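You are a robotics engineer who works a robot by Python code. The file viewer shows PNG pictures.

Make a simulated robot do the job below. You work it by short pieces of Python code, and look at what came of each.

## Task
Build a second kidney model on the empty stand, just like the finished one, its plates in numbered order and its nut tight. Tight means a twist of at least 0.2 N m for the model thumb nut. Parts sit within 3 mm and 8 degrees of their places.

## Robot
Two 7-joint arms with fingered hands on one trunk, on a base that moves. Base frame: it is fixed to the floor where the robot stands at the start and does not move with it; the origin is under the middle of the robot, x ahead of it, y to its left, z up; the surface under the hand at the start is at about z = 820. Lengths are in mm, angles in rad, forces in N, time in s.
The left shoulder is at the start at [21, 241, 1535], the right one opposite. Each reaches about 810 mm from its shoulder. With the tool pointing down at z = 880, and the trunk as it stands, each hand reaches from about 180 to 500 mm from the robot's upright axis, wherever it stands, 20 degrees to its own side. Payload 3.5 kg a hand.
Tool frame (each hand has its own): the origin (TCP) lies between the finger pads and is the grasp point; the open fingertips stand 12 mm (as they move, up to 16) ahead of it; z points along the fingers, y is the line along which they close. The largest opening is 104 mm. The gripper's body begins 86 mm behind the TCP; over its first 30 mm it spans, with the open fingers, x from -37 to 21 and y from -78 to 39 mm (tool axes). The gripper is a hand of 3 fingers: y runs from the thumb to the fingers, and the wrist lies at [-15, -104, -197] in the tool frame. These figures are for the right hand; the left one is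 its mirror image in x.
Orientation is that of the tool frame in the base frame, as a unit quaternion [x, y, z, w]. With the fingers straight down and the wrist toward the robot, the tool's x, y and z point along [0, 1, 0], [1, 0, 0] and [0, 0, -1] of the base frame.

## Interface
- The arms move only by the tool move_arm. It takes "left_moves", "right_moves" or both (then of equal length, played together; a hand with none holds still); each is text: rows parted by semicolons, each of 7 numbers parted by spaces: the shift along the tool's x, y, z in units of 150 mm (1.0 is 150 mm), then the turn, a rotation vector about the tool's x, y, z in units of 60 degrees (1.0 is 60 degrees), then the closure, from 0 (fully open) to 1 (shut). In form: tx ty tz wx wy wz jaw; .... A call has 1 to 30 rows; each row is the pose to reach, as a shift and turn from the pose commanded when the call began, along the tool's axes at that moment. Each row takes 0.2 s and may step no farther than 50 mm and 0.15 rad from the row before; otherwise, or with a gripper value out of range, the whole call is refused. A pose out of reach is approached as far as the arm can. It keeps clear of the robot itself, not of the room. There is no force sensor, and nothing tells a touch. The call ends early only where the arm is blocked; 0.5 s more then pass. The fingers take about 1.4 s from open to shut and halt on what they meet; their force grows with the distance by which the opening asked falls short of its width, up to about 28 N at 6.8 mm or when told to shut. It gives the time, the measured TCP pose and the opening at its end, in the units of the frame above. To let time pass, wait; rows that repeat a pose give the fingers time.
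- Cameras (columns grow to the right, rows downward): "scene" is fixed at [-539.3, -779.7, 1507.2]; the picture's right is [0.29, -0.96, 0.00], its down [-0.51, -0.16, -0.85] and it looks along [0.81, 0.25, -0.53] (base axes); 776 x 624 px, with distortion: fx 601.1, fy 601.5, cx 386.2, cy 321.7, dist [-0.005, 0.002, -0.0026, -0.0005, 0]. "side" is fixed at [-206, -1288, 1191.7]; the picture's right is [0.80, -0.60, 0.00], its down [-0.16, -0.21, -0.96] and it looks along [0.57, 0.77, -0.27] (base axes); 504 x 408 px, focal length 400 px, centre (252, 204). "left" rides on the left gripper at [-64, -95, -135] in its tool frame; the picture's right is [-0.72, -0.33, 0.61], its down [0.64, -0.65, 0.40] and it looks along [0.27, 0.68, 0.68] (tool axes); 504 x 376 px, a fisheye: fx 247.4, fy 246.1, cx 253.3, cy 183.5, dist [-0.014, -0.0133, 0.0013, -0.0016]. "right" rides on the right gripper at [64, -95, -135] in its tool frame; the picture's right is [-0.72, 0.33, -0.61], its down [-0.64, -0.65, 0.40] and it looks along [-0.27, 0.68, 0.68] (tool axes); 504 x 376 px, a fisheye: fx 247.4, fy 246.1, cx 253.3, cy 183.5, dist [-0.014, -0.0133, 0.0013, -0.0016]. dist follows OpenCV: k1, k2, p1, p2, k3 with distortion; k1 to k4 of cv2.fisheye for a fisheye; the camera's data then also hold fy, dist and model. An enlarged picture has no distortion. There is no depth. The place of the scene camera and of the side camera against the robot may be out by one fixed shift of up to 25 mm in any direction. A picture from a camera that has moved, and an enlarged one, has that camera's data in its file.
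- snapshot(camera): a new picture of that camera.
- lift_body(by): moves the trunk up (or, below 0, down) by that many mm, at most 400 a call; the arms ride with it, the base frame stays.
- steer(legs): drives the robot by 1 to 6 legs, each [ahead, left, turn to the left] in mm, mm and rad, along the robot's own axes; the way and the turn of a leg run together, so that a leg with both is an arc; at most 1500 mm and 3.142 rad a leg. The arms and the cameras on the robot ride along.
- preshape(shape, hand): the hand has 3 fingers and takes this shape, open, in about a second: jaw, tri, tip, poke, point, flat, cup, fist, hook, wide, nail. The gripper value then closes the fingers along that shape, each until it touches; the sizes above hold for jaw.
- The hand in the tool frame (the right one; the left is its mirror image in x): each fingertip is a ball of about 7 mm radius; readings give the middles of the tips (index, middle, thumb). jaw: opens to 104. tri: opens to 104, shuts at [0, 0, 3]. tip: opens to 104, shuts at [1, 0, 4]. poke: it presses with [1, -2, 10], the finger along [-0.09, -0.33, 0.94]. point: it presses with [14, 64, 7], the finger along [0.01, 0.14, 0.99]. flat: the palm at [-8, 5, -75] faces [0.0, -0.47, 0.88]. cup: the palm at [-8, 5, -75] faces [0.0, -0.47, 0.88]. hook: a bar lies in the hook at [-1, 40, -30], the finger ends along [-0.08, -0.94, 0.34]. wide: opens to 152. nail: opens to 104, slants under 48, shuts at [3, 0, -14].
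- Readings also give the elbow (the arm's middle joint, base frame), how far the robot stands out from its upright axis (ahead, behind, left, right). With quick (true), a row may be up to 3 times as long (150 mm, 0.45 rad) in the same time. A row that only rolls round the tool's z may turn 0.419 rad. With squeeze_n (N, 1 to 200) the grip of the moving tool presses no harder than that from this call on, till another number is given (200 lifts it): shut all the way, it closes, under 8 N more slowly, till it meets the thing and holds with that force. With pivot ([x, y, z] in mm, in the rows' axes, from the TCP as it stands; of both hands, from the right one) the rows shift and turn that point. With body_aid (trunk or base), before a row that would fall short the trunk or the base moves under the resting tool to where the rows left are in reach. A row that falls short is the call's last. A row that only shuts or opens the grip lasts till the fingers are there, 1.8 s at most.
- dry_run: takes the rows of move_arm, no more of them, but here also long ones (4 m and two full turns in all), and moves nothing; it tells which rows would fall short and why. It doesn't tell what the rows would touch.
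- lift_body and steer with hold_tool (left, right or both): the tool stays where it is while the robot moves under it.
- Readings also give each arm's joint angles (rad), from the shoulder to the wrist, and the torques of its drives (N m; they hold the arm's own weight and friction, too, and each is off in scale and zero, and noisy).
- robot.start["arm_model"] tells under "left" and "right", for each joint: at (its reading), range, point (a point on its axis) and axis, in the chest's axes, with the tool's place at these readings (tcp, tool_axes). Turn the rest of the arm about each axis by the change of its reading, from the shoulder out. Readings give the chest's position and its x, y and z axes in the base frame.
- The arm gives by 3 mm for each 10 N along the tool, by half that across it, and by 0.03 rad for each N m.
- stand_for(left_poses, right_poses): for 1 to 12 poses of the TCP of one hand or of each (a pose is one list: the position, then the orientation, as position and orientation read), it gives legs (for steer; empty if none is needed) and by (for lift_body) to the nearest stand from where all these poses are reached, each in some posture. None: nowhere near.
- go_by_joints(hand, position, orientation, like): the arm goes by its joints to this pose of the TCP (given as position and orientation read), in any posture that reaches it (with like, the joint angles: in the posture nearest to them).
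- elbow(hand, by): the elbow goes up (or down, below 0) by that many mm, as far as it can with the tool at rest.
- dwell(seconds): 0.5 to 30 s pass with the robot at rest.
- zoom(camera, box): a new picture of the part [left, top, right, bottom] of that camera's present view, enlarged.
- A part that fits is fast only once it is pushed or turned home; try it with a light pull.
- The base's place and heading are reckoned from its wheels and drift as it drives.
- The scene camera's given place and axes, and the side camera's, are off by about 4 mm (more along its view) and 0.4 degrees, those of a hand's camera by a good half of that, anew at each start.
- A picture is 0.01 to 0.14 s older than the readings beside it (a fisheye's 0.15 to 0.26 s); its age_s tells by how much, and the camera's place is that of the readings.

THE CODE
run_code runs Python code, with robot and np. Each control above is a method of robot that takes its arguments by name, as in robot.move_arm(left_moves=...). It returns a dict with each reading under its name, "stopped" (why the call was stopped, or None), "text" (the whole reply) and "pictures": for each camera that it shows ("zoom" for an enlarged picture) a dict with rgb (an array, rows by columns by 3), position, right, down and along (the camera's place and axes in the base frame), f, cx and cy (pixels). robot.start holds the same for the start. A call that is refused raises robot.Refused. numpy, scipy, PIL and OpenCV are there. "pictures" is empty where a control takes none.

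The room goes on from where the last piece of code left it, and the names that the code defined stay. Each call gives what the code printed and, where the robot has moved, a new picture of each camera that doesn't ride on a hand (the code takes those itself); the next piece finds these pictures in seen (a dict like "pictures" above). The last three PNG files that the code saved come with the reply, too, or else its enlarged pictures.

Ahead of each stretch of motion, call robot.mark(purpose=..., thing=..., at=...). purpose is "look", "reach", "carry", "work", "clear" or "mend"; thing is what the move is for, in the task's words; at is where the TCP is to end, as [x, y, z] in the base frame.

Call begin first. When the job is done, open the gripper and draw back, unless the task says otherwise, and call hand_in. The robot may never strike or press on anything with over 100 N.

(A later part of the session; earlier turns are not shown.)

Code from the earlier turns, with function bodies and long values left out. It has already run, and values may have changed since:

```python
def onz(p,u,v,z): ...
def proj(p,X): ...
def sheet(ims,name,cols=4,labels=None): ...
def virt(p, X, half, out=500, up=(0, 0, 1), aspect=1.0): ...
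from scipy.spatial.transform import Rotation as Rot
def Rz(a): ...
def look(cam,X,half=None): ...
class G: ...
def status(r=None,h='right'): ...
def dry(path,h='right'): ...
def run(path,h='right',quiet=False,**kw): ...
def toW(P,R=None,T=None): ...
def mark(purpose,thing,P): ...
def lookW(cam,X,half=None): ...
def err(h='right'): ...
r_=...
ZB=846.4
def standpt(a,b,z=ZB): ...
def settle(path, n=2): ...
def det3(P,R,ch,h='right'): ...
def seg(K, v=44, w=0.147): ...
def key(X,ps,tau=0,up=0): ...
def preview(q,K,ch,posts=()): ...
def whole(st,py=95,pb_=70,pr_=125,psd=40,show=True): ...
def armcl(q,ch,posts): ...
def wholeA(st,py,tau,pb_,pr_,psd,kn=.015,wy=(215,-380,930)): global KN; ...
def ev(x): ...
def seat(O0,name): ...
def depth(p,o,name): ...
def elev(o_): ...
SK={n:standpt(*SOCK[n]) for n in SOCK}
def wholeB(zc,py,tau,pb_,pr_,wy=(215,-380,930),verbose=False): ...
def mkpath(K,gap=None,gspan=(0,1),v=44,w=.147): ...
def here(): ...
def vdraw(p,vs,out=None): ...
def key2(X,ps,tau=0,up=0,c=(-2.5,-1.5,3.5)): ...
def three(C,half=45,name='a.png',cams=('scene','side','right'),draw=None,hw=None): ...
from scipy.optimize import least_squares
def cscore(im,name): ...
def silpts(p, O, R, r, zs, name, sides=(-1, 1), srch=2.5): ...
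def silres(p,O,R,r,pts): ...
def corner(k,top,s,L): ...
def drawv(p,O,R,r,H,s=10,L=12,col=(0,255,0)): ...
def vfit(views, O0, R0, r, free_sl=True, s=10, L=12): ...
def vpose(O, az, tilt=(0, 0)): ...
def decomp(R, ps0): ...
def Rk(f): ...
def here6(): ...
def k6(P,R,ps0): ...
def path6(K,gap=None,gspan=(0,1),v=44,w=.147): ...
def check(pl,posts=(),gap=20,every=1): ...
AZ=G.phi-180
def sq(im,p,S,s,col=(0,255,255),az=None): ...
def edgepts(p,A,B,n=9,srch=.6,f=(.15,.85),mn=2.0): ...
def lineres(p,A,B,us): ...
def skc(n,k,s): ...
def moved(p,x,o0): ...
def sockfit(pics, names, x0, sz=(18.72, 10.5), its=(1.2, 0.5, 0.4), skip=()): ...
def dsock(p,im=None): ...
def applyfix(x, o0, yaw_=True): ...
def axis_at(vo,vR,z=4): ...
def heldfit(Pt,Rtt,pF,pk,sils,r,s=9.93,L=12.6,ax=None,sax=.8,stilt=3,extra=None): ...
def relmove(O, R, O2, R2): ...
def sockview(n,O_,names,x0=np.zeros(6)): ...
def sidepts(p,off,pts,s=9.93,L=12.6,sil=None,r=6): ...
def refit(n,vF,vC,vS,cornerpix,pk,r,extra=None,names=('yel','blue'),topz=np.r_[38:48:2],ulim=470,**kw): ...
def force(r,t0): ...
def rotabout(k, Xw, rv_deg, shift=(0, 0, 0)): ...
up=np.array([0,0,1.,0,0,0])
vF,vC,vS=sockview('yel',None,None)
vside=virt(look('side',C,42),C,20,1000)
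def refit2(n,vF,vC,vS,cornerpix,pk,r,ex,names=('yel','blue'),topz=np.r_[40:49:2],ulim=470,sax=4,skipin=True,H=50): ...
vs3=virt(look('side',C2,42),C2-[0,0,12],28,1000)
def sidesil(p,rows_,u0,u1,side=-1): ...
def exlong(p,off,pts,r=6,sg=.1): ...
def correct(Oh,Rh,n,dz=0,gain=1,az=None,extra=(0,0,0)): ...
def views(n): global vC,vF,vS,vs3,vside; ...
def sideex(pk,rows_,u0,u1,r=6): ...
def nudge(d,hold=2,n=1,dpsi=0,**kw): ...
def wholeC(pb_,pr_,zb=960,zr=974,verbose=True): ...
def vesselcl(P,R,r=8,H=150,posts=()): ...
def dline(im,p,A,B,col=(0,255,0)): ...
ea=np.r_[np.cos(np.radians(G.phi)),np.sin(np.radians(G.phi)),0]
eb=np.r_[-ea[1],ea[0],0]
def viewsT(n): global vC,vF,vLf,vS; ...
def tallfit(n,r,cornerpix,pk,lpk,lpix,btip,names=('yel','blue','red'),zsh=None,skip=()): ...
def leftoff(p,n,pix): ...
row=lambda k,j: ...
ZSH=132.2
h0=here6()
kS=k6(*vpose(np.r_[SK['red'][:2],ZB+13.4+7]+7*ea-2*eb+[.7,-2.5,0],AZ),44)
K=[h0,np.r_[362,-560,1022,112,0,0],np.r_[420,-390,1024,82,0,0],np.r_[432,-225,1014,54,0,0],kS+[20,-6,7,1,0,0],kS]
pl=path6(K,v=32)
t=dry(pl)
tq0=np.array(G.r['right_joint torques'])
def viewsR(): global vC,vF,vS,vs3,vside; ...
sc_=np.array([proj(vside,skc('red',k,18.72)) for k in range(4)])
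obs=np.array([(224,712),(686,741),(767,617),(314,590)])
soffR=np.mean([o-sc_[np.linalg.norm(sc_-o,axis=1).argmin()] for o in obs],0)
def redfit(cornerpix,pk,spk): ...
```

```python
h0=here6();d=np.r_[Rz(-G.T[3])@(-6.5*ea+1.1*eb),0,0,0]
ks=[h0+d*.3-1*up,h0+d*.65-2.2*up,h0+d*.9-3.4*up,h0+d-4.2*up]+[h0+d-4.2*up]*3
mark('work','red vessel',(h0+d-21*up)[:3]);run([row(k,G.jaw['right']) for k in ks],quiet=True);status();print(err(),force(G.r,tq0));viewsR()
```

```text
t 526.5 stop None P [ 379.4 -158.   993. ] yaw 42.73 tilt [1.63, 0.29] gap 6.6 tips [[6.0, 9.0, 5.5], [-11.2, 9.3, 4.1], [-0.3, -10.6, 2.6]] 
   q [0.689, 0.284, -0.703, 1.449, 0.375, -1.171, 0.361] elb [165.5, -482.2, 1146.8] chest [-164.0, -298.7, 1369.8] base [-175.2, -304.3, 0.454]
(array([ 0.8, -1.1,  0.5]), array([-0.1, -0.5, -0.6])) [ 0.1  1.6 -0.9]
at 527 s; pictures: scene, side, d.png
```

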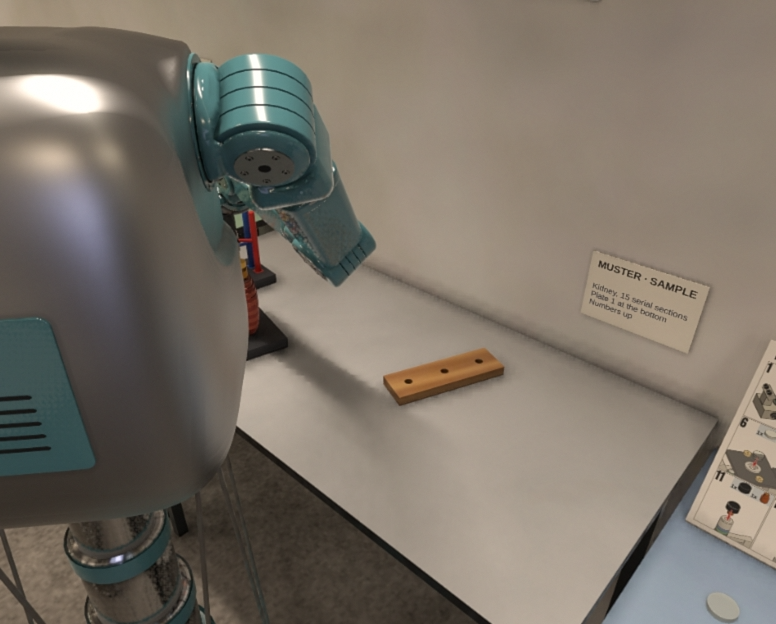

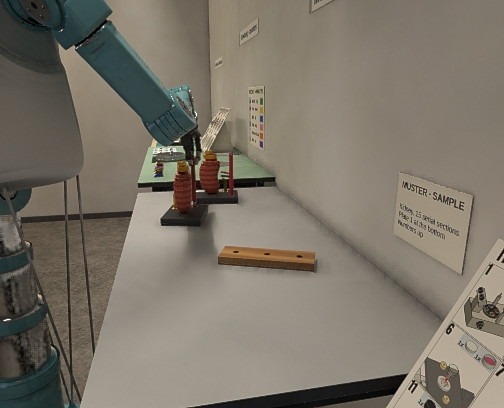

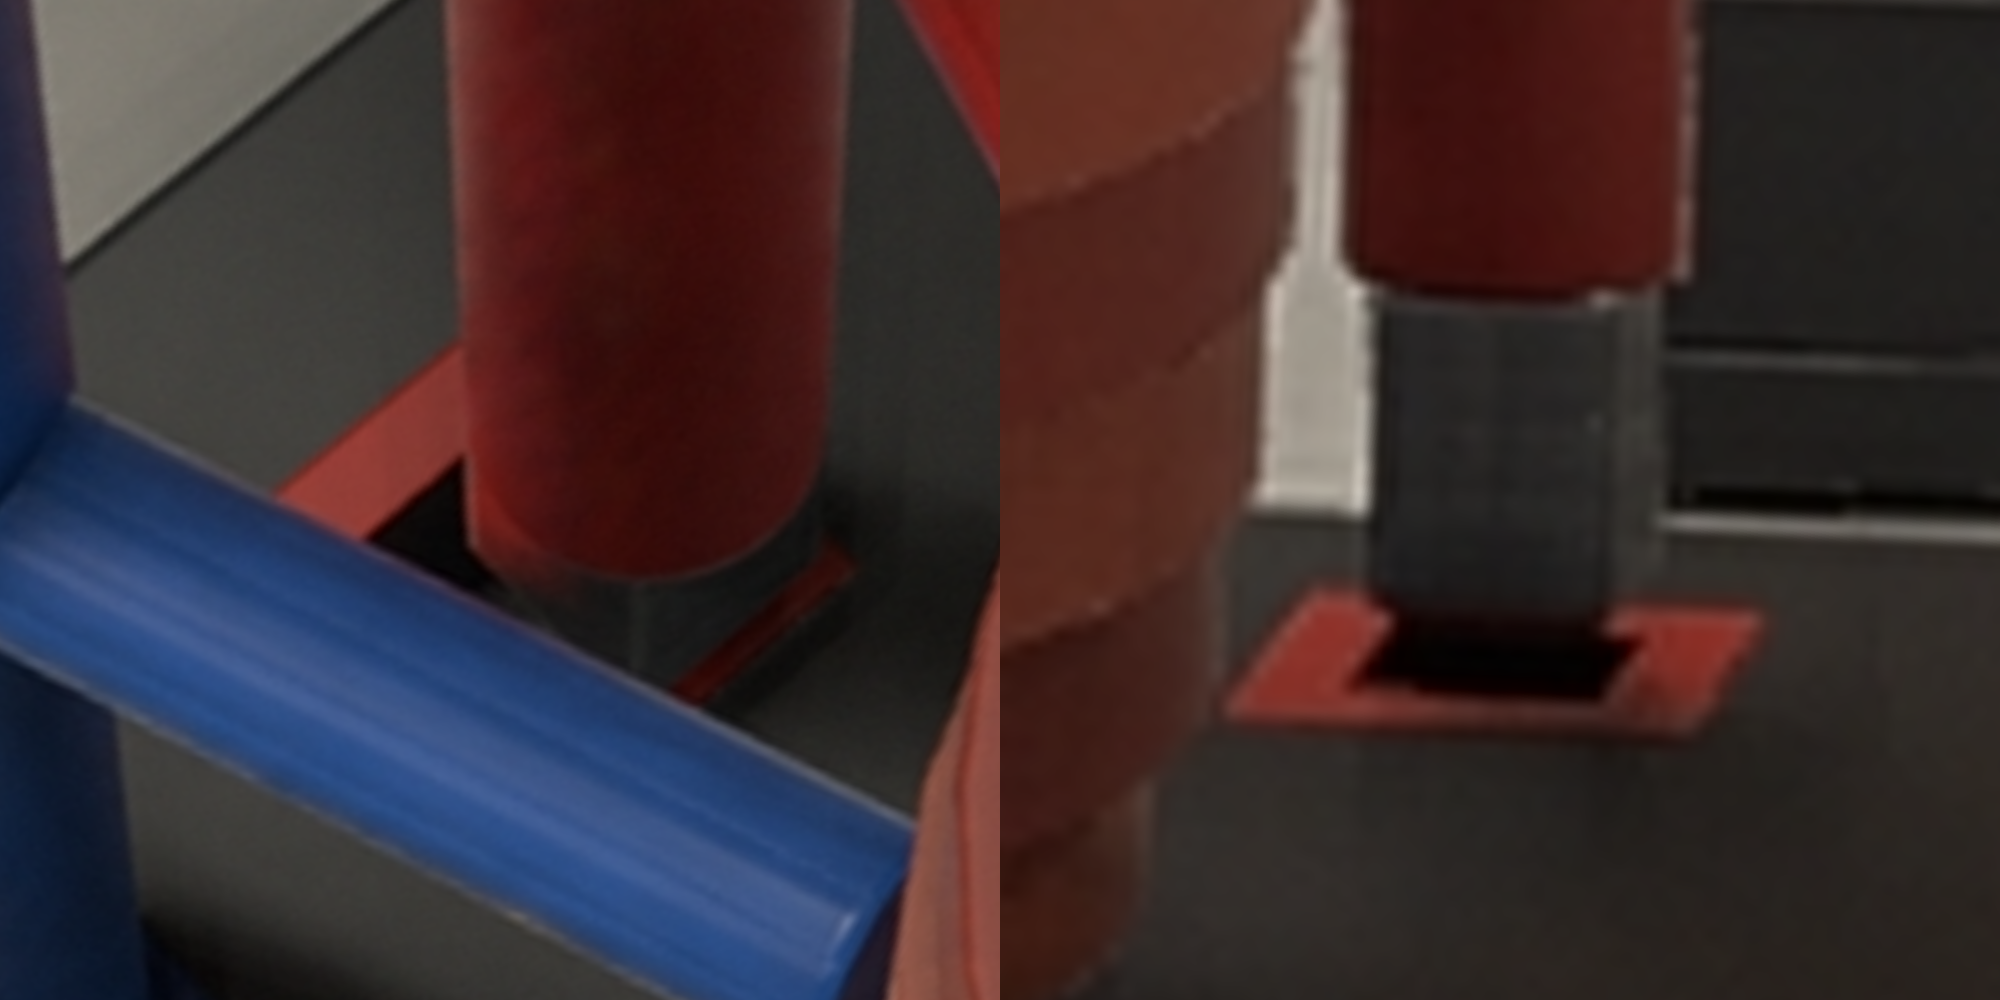

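```python
Pw,Rw=toW(*G.cmd['right']);Pt=Pw+G.dP;Oi=SK['red']-4.4*ea-1.6*eb+[0,0,17.3];gp_=Pt+Rw@G.ax0;z_=(gp_-Oi)/np.linalg.norm(gp_-Oi)
Ri=Rot.from_rotvec(np.cross([0,0,1.],z_)).as_matrix()@Rz(np.radians(AZ));G.vo=Rw.T@(Oi-Pt);G.vR=Rw.T@Ri
Oh,Rh=redfit((859,570),[(0,469,549),(0,822,556)],[(1,368,300,(.2,.4)),(0,368,600,(.2,.4)),(0,610,612,(.3,.4)),(0,663,548,(.3,.5))])
```

```text
Traceback (most recent call last):
  File "code278", line 3, in <module>
    Oh,Rh=redfit((859,570),[(0,469,549),(0,822,556)],[(1,368,300,(.2,.4)),(0,368,600,(.2,.4)),(0,610,612,(.3,.4)),(0,663,548,(.3,.5))])
          ~~~~~~^^^^^^^^^^^^^^^^^^^^^^^^^^^^^^^^^^^^^^^^^^^^^^^^^^^^^^^^^^^^^^^^^^^^^^^^^^^^^^^^^^^^^^^^^^^^^^^^^^^^^^^^^^^^^^^^^^^^^^^
  File "code275", line 8, in redfit
    x=least_squares(f,x,loss='cauchy').x
      ~~~~~~~~~~~~~^^^^^^^^^^^^^^^^^^^
  File "code275", line 7, in <lambda>
    f=lambda x:np.r_[np.concatenate([lineres(moved(vF,x,o0),skc('red',k,s),skc('red',k+1,s),us) for s,k,us in E if len(us)>1])/.06,(x[2]+.3)/.5,(x[3:6]-np.radians([0,-.3,-.1]))/[.001,.001,.01]]
                     ~~~~~~~~~~~~~~^^^^^^^^^^^^^^^^^^^^^^^^^^^^^^^^^^^^^^^^^^^^^^^^^^^^^^^^^^^^^^^^^^^^^^^^^^^^^^^^^^^^^^^^^^^
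ValueError: need at least one array to concatenate
at 527 s; pictures: none, as the robot has not moved
```

```python
def redfit(cornerpix,lines,pk,spk):
    o0=np.array(vF['position']);S1=onz(vF,*cornerpix,ZB);k_=np.argmin([np.linalg.norm(skc('red',k,18.72)-S1) for k in range(4)]);x=np.r_[skc('red',k_,18.72)-S1,0,0,0]
    q=moved(vF,x,o0);E=[]
    for s,us in lines:
        k=np.argmin([abs(np.array(lineres(q,skc('red',k,s),skc('red',k+1,s),np.array(us,float)))).mean() for k in range(4)]);E.append((s,k,np.array(us,float)))
    f=lambda x:np.r_[np.concatenate([lineres(moved(vF,x,o0),skc('red',k,s),skc('red',k+1,s),us) for s,k,us in E])/.08,(proj(moved(vF,x,o0),skc('red',k_,18.6))-cornerpix)/2.5,(x[2]+.3)/.5,(x[3:6]-np.radians([0,-.3,-.1]))/[.001,.001,.008]]
    x=least_squares(f,x,loss='soft_l1').x
    vF2,vC2=[moved(p,x,o0) for p in (vF,vC)];Pw,Rw=toW(*G.cmd['right']);Rtt=Rot.from_rotvec(x[3:6]).as_matrix()@Rw;Pt=o0+x[:3]-Rtt@G.ct;G.dP=Pt-Pw;print('cam',x[:3].round(2),np.degrees(x[3:]).round(2),'tool vs command',G.dP)
    e1=sidepts(vside,soffR,spk);ex=lambda O,R:e1(O,R)+[((Rtt.T@(O-Pt))[2]-ZSH)/1.5]
    Oh,Rh=heldfit(Pt,Rtt,vF2,pk,[],7,extra=ex,sax=.7,stilt=4,ax=G.ax0);G.vo=Rtt.T@(Oh-Pt);G.vR=Rtt.T@Rh
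    d=Oh-Rh[:,2]*13.4-SK['red'];print('tip - socket',d.round(2).tolist(),'in socket axes',(Rz(-np.radians(G.phi))@d).round(2).tolist(),'vo',G.vo)
    vs2=dict(vside,cx=vside['cx']+soffR[0],cy=vside['cy']+soffR[1]);sheet([dsock(p,drawv(p,Oh,Rh,7,150,9.93,12.6)) for p in (vF2,vs2)],'e.png',2);return Oh,Rh
Oh,Rh=redfit((859,570),[(18.6,[(274,497),(463,345)]),(10.55,[(368,540),(463,457)]),(18.6,[(701,706)])],[(0,469,549),(0,822,556)],[(1,368,300,(.2,.4)),(0,368,600,(.2,.4)),(0,610,612,(.3,.4)),(0,663,548,(.3,.5))])
```

```text
cam [-2.4  1.6 -0.2] [ 0.  -0.3 -0.1] tool vs command [-1.6  1.5  0.4]
O [386.91, -170.37, 864.08] tip [386.79, -170.7, 850.48] tilt [0.53, 1.37] az -128.9 dr 0.00 sd [0.14, 0.11, 0.26] [0.3, 0.3, 0.96] rms 0.75 axis [-2.2, 1.4, 4.0]
tip - socket [-1.41, -4.5, 4.28] in socket axes [-4.38, -1.74, 4.28] vo [ -2.2  -4.5 131.1]
at 527 s; pictures: e.png
```

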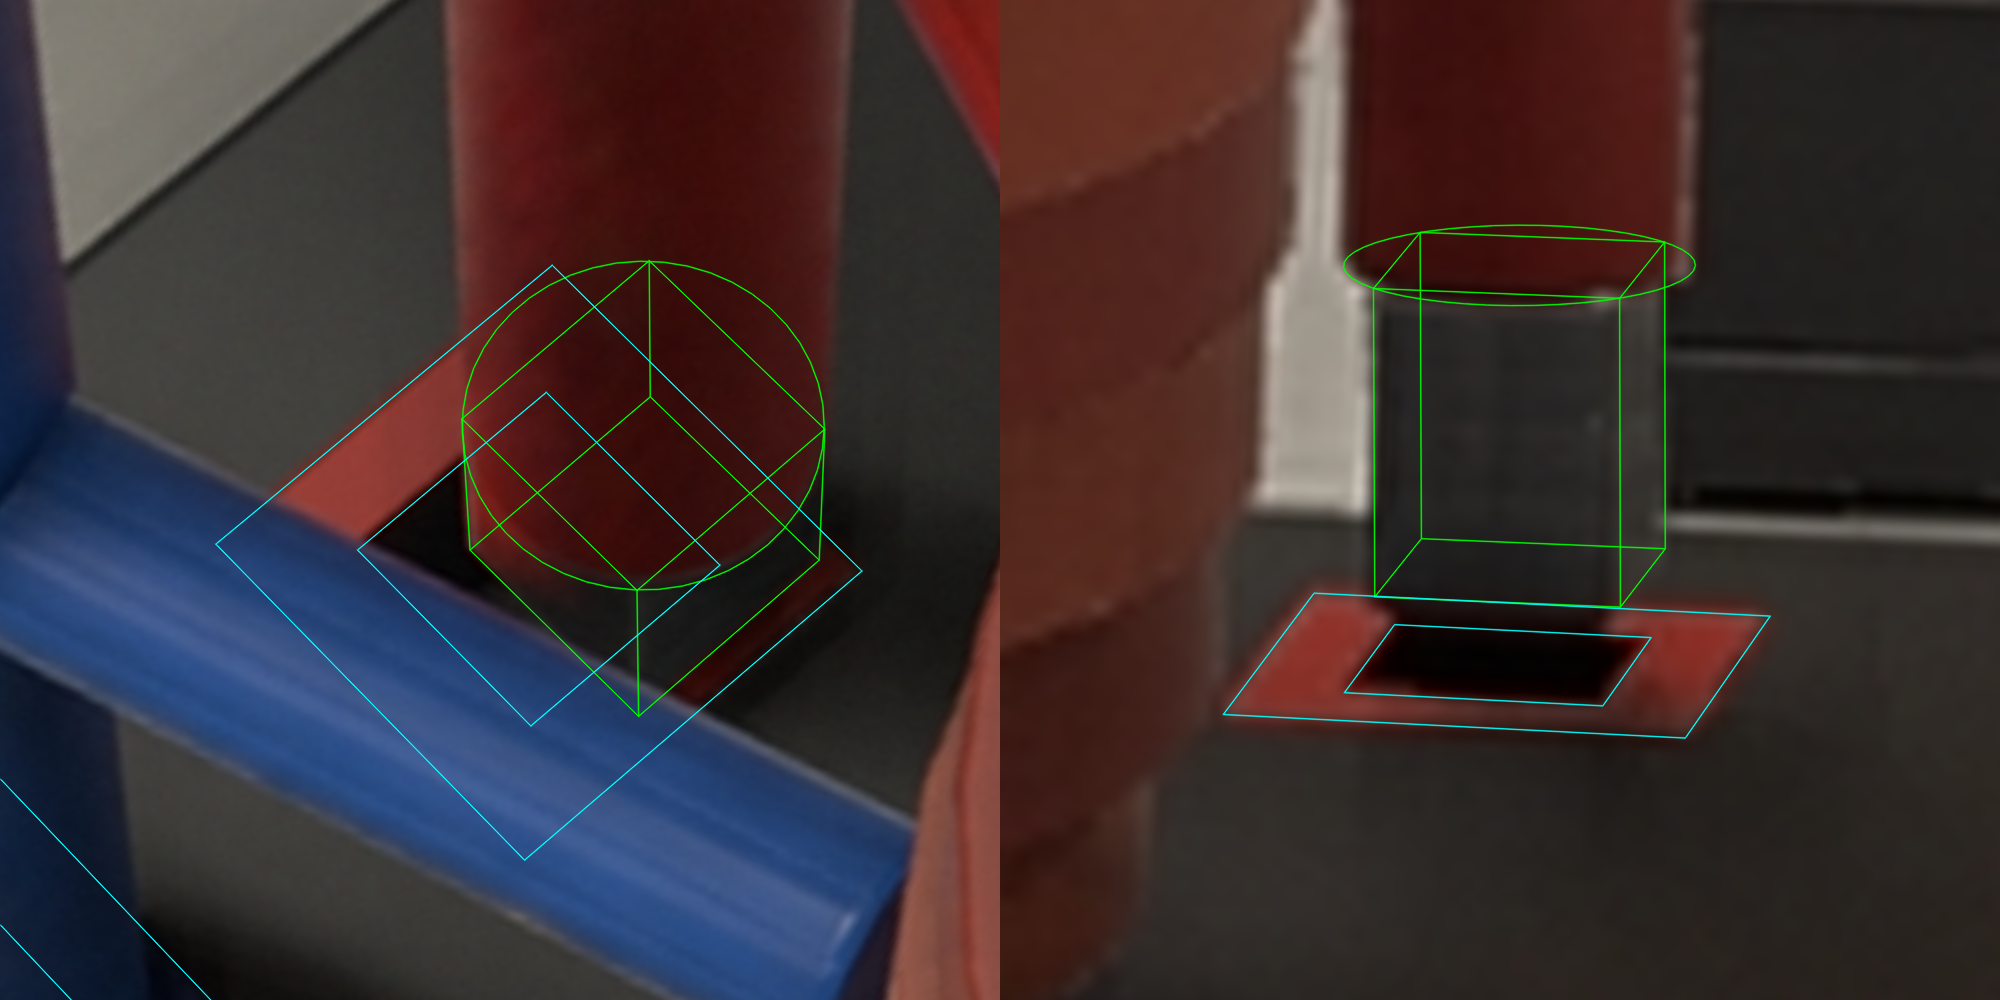

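```python
tip=Oh-Rh[:,2]*13.4;h0=here6();k2=rotabout(h0,tip-G.dP,[1.2,-.5,0],np.r_[(SK['red']-tip)[:2],-2.3]);print(k2-h0)
run([row(k,G.jaw['right']) for k in (h0+(k2-h0)*.45,h0+(k2-h0)*.85,k2,k2,k2)],quiet=True);status();print(err(),force(G.r,tq0));viewsR()
```

```text
[ 0.1  1.5 -2.3 -0.   0.6 -1.2]
t 527.8 stop None P [ 380.3 -157.7  989.9] yaw 42.82 tilt [1.97, 1.64] gap 7.2 tips [[6.0, 9.0, 5.5], [-11.2, 9.3, 4.1], [-0.3, -10.6, 2.6]] 
   q [0.674, 0.286, -0.698, 1.449, 0.372, -1.136, 0.361] elb [161.6, -480.1, 1146.0] chest [-163.9, -298.6, 1369.8] base [-175.2, -304.3, 0.454]
(array([ 1.6, -2.3, -0.3]), array([ 0. , -0.3, -0.5])) [ 0.7  2.1 -1.6]
at 528 s; pictures: scene, side, d.png
```

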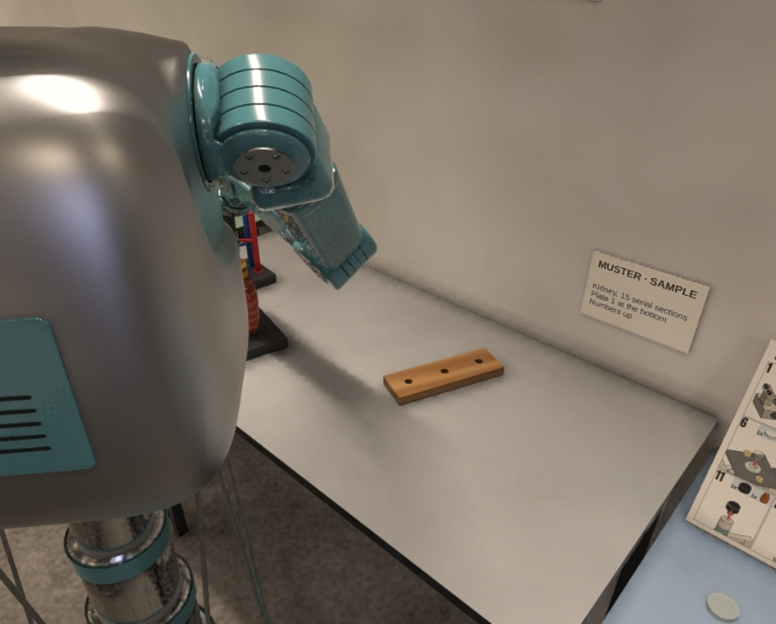

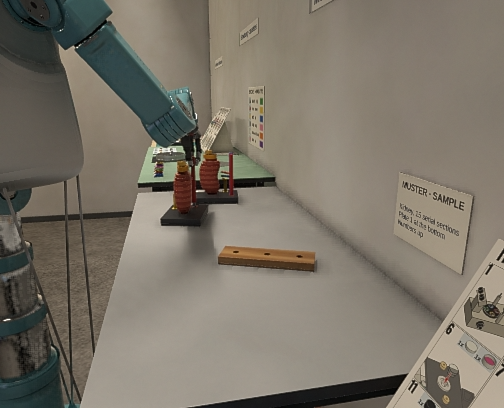

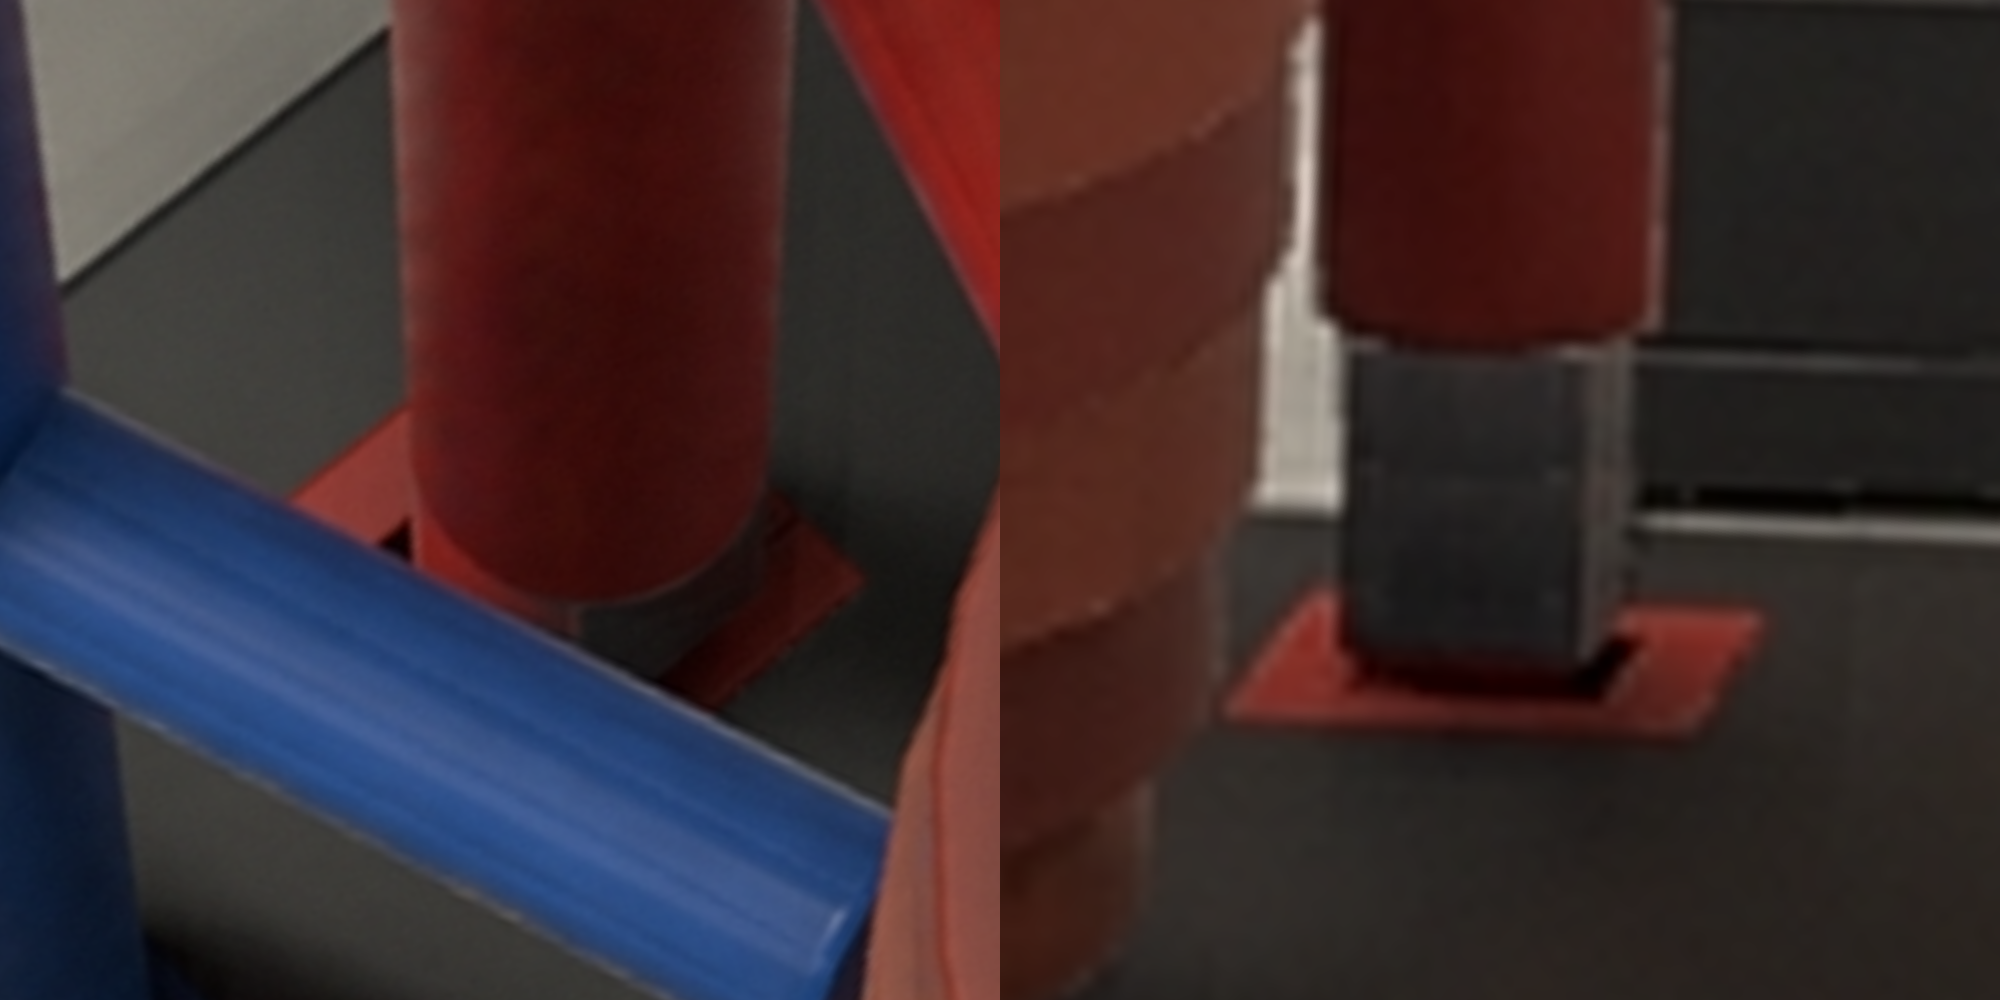

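```python
import inspect
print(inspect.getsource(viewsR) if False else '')
print(here6(), G.jaw, ea, eb)
viewsR()
```

```text
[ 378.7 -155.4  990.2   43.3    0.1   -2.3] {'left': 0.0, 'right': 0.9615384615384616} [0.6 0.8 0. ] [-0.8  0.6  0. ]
at 528 s; pictures: d.png
```

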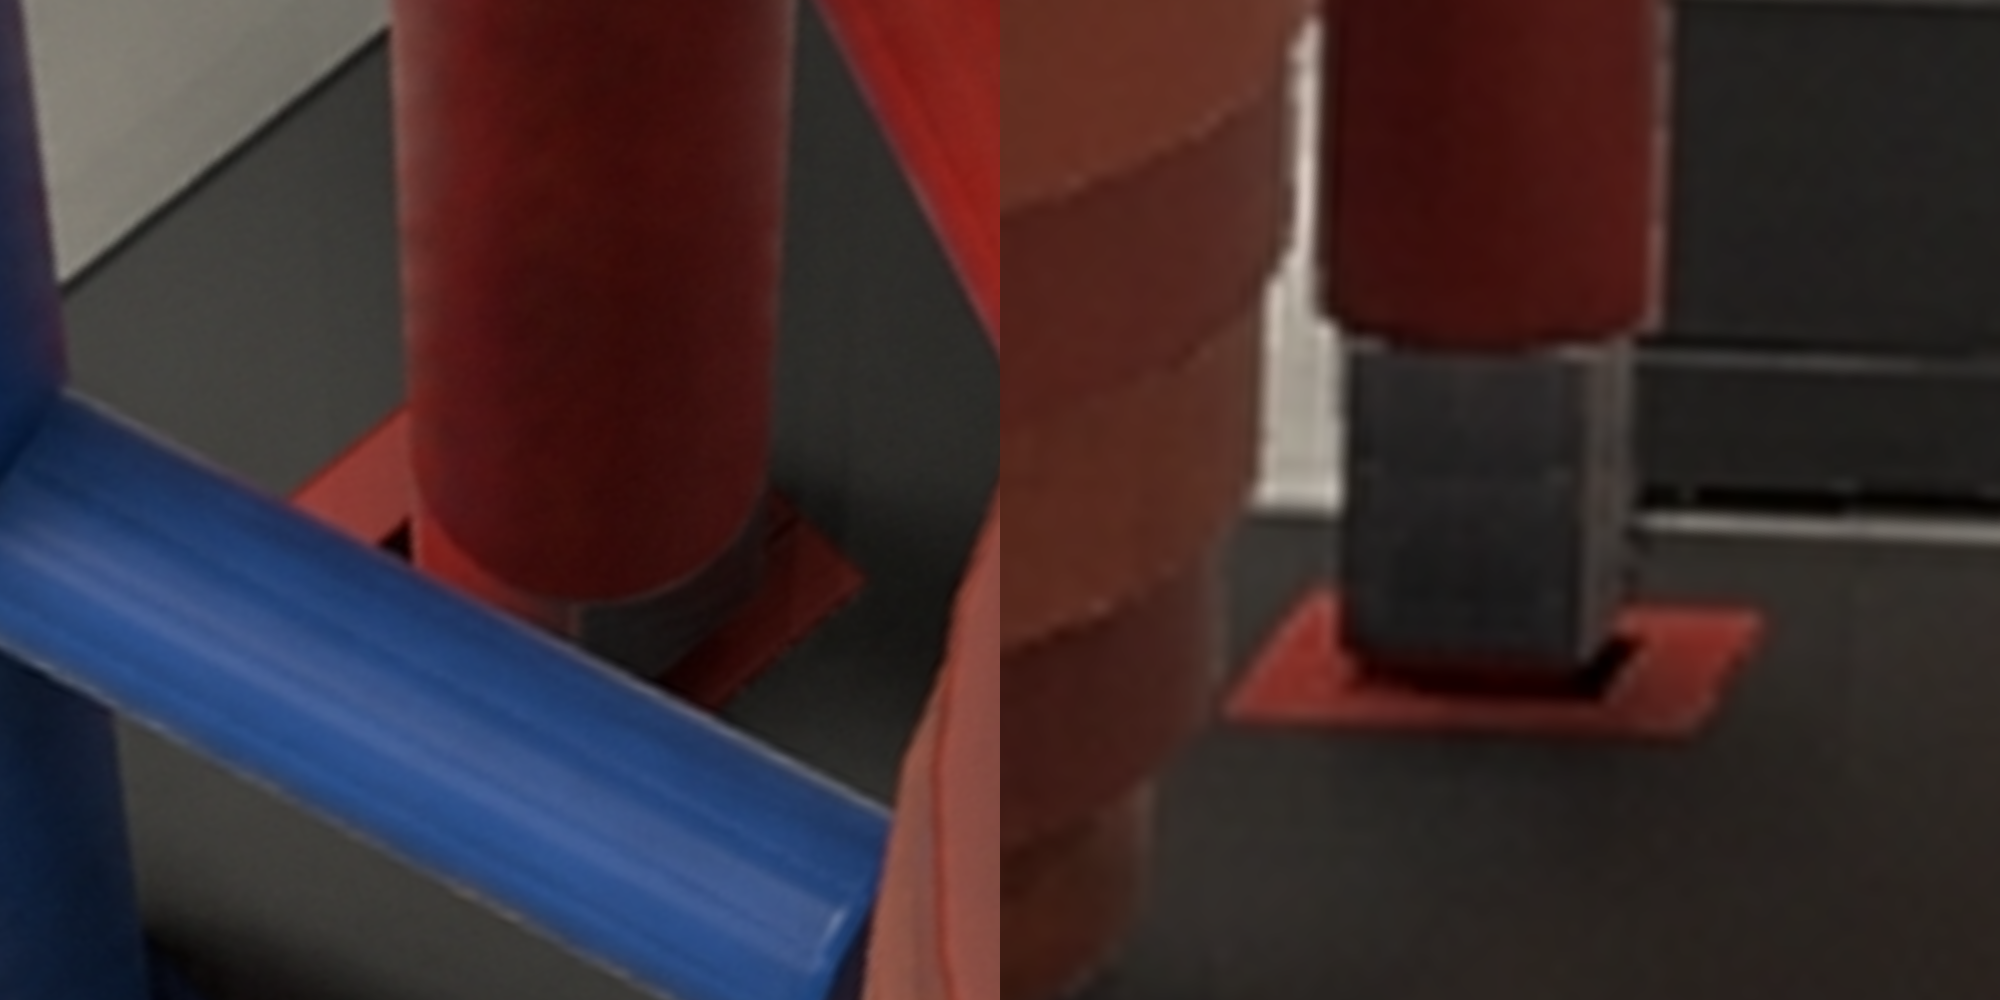

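```python
np.set_printoptions(precision=3,suppress=True)
print(ea,eb, G.r['right']['position'] if 'right' in G.r else [k for k in G.r.keys()])
r=redfit((866,578),[(18.6,[(290,502),(408,408)]),(10.55,[(378,547),(410,520)]),(18.6,[(728,706)])],[(0,414,570),(0,764,578)],[(1,340,345,(.2,.4)),(0,338,645,(.2,.4)),(0,580,660,(.3,.4)),(0,625,595,(.3,.5))])
print(r)
```

```text
[0.631 0.776 0.   ] [-0.776  0.631  0.   ] ['stopped', 'text', 'time_s', 'left_position', 'left_orientation', 'left_finger_gap', 'left_shape', 'left_fingertips', 'left_joint angles', 'left_joint torques', 'left_elbow', 'right_position', 'right_orientation', 'right_finger_gap', 'right_shape', 'right_fingertips', 'right_joint angles', 'right_joint torques', 'right_elbow', "right joints allow a turn about the tool's z of", 'trunk travel left (down, up)', 'robot x, y, heading', 'stands out', 'chest position', 'chest axes', 'pictures']
cam [-2.08  2.58 -0.25] [ 0.   -0.3  -0.34] tool vs command [-1.278  1.888  0.37 ]
O [387.07, -167.77, 861.59] tip [386.91, -168.03, 847.99] tilt [0.69, 1.07] az -128.9 dr 0.00 sd [0.17, 0.11, 0.29] [0.3, 0.3, 1.21] rms 0.94 axis [-2.2, 1.4, 4.0]
tip - socket [-1.29, -1.83, 1.79] in socket axes [-2.23, -0.15, 1.79] vo [ -2.728  -6.993 131.12 ]
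(array([ 387.069, -167.771,  861.59 ]), array([[-0.627,  0.779,  0.012],
       [-0.778, -0.628,  0.019],
       [ 0.022,  0.002,  1.   ]]))
at 528 s; pictures: e.png
```

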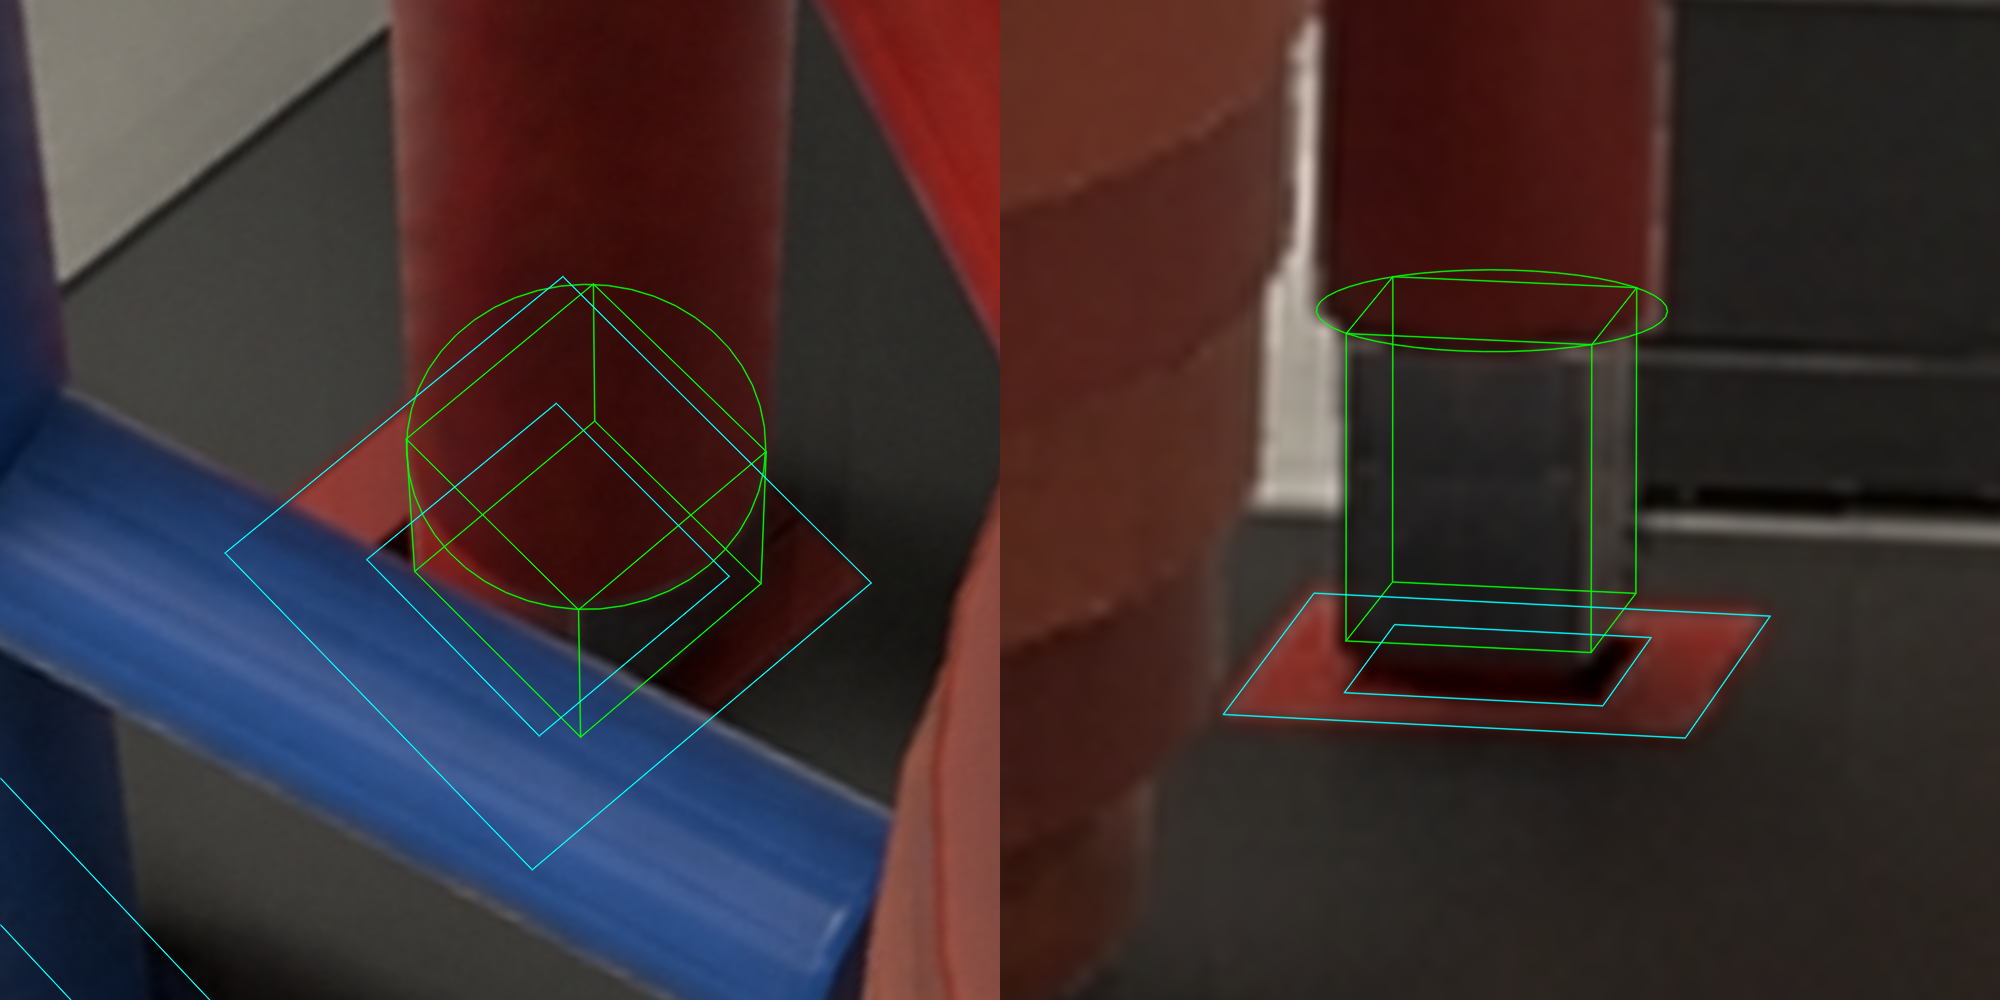

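```python
r=nudge(2.2*ea+0.1*eb+np.array([0,0,-0.6]))
print(G.r['right_position'],G.r['right_finger_gap'])
tq0=np.array(G.r['right_joint torques'])
viewsR()
```

```text
t 528.5 stop None P [ 381.  -154.4  990.2] yaw 42.82 tilt [1.97, 1.64] gap 7.2 tips [[6.0, 9.0, 5.5], [-11.2, 9.3, 4.1], [-0.3, -10.6, 2.6]] 
   q [0.679, 0.281, -0.7, 1.436, 0.372, -1.133, 0.36] elb [163.6, -479.9, 1145.8] chest [-164.0, -298.7, 1369.8] base [-175.2, -304.3, 0.454]
(array([ 1.041, -0.768,  0.577]), array([ 0.021, -0.323, -0.478])) [-0.2  0.7 -0.8]
[381.0, -154.4, 990.2] 7.2
at 529 s; pictures: scene, side, d.png
```

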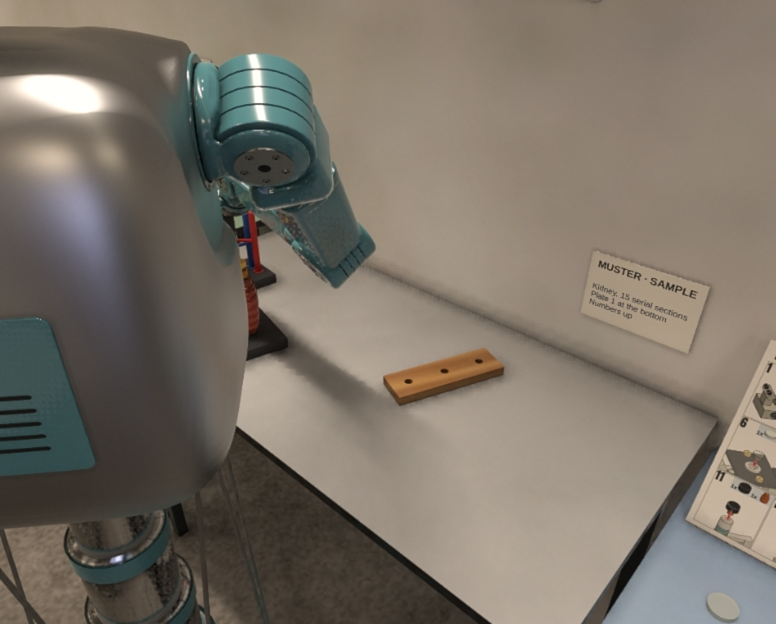

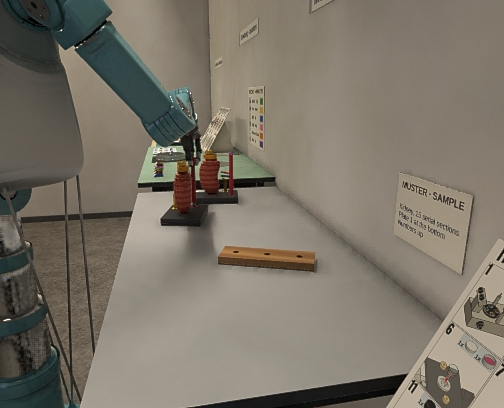

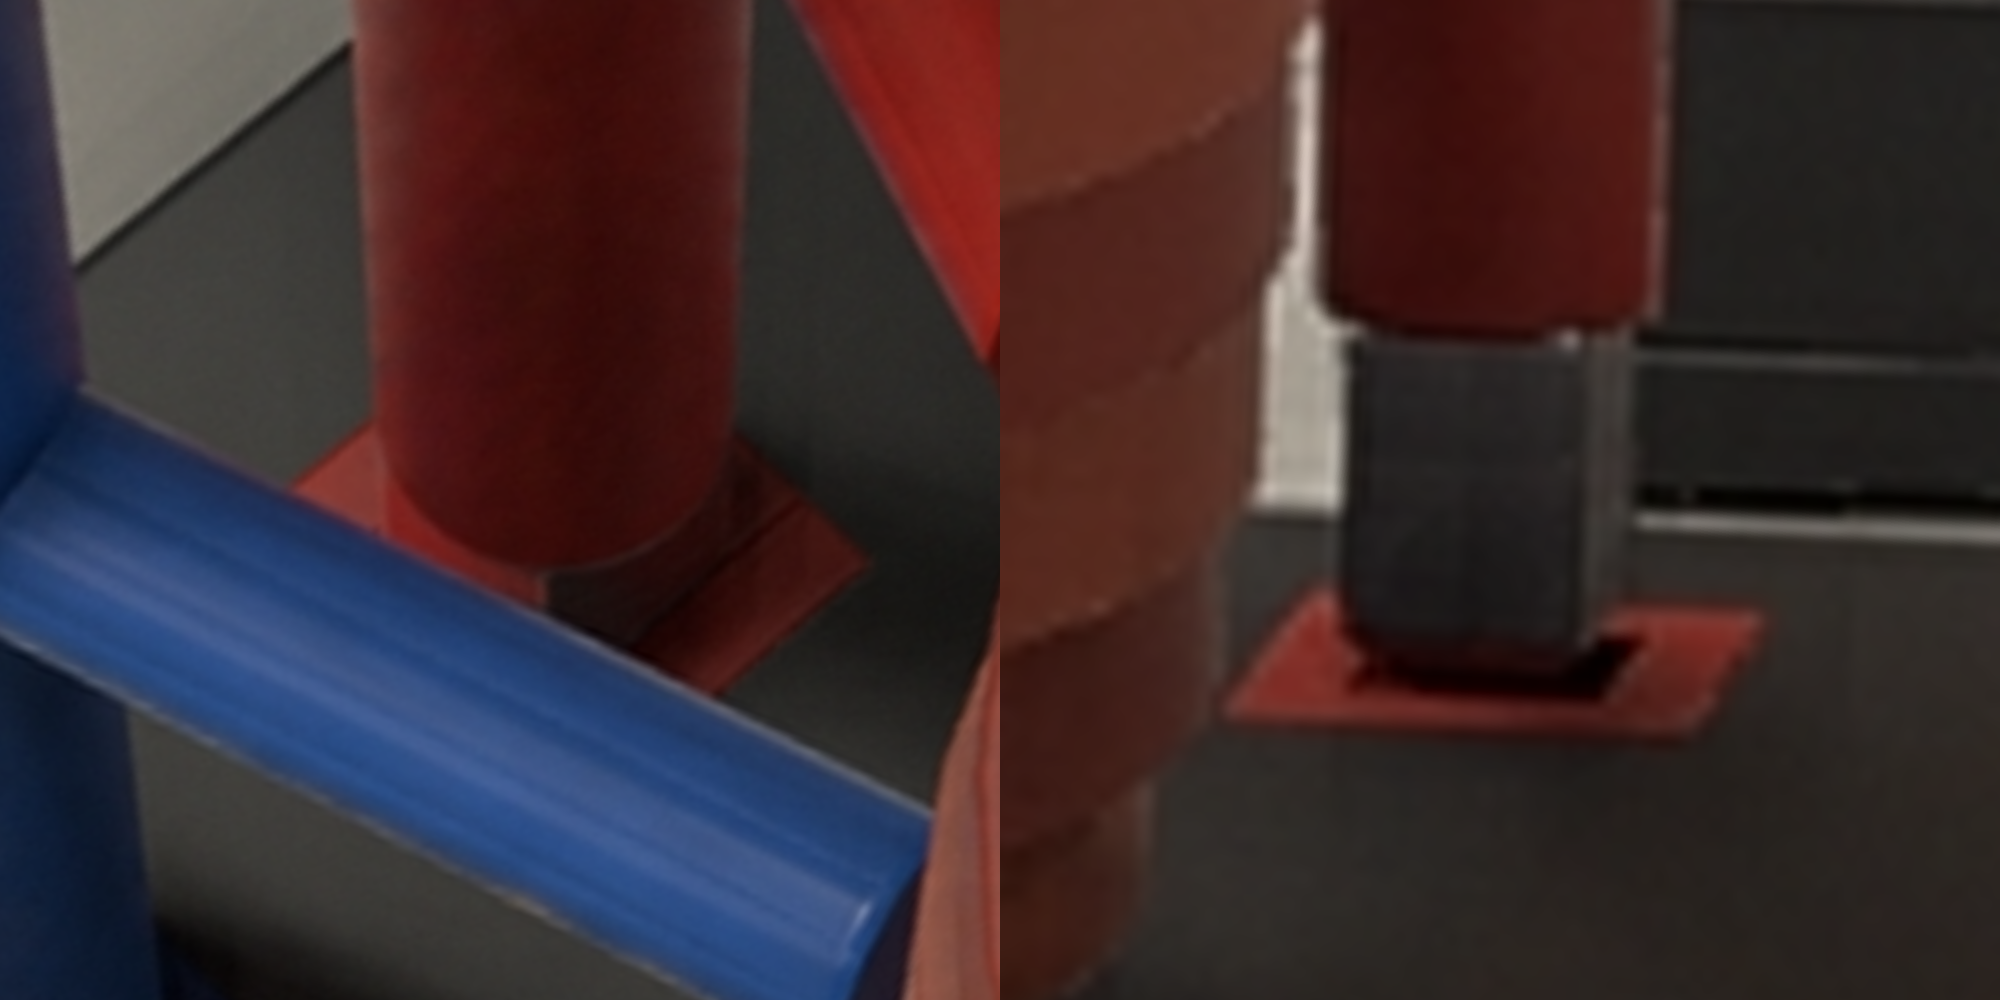

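```python
r=redfit((870,565),[(18.6,[(295,490),(372,425)]),(18.6,[(720,692)]),(18.6,[(737,430)])],[(0,386,540),(0,727,545)],[(1,343,335,(.2,.4)),(0,340,635,(.2,.4)),(0,585,650,(.3,.4)),(0,627,588,(.3,.5))])
```

```text
cam [-2.78  2.42 -0.05] [ 0.   -0.31 -0.22] tool vs command [-2.     1.968  0.58 ]
O [387.8, -166.14, 861.3] tip [387.63, -166.42, 847.7] tilt [0.71, 1.15] az -128.4 dr 0.00 sd [0.11, 0.11, 0.22] [0.29, 0.28, 0.68] rms 0.46 axis [-2.4, 1.5, 4.0]
tip - socket [-0.57, -0.22, 1.5] in socket axes [-0.53, 0.3, 1.5] vo [ -2.983  -7.05  131.019]
at 529 s; pictures: e.png
```

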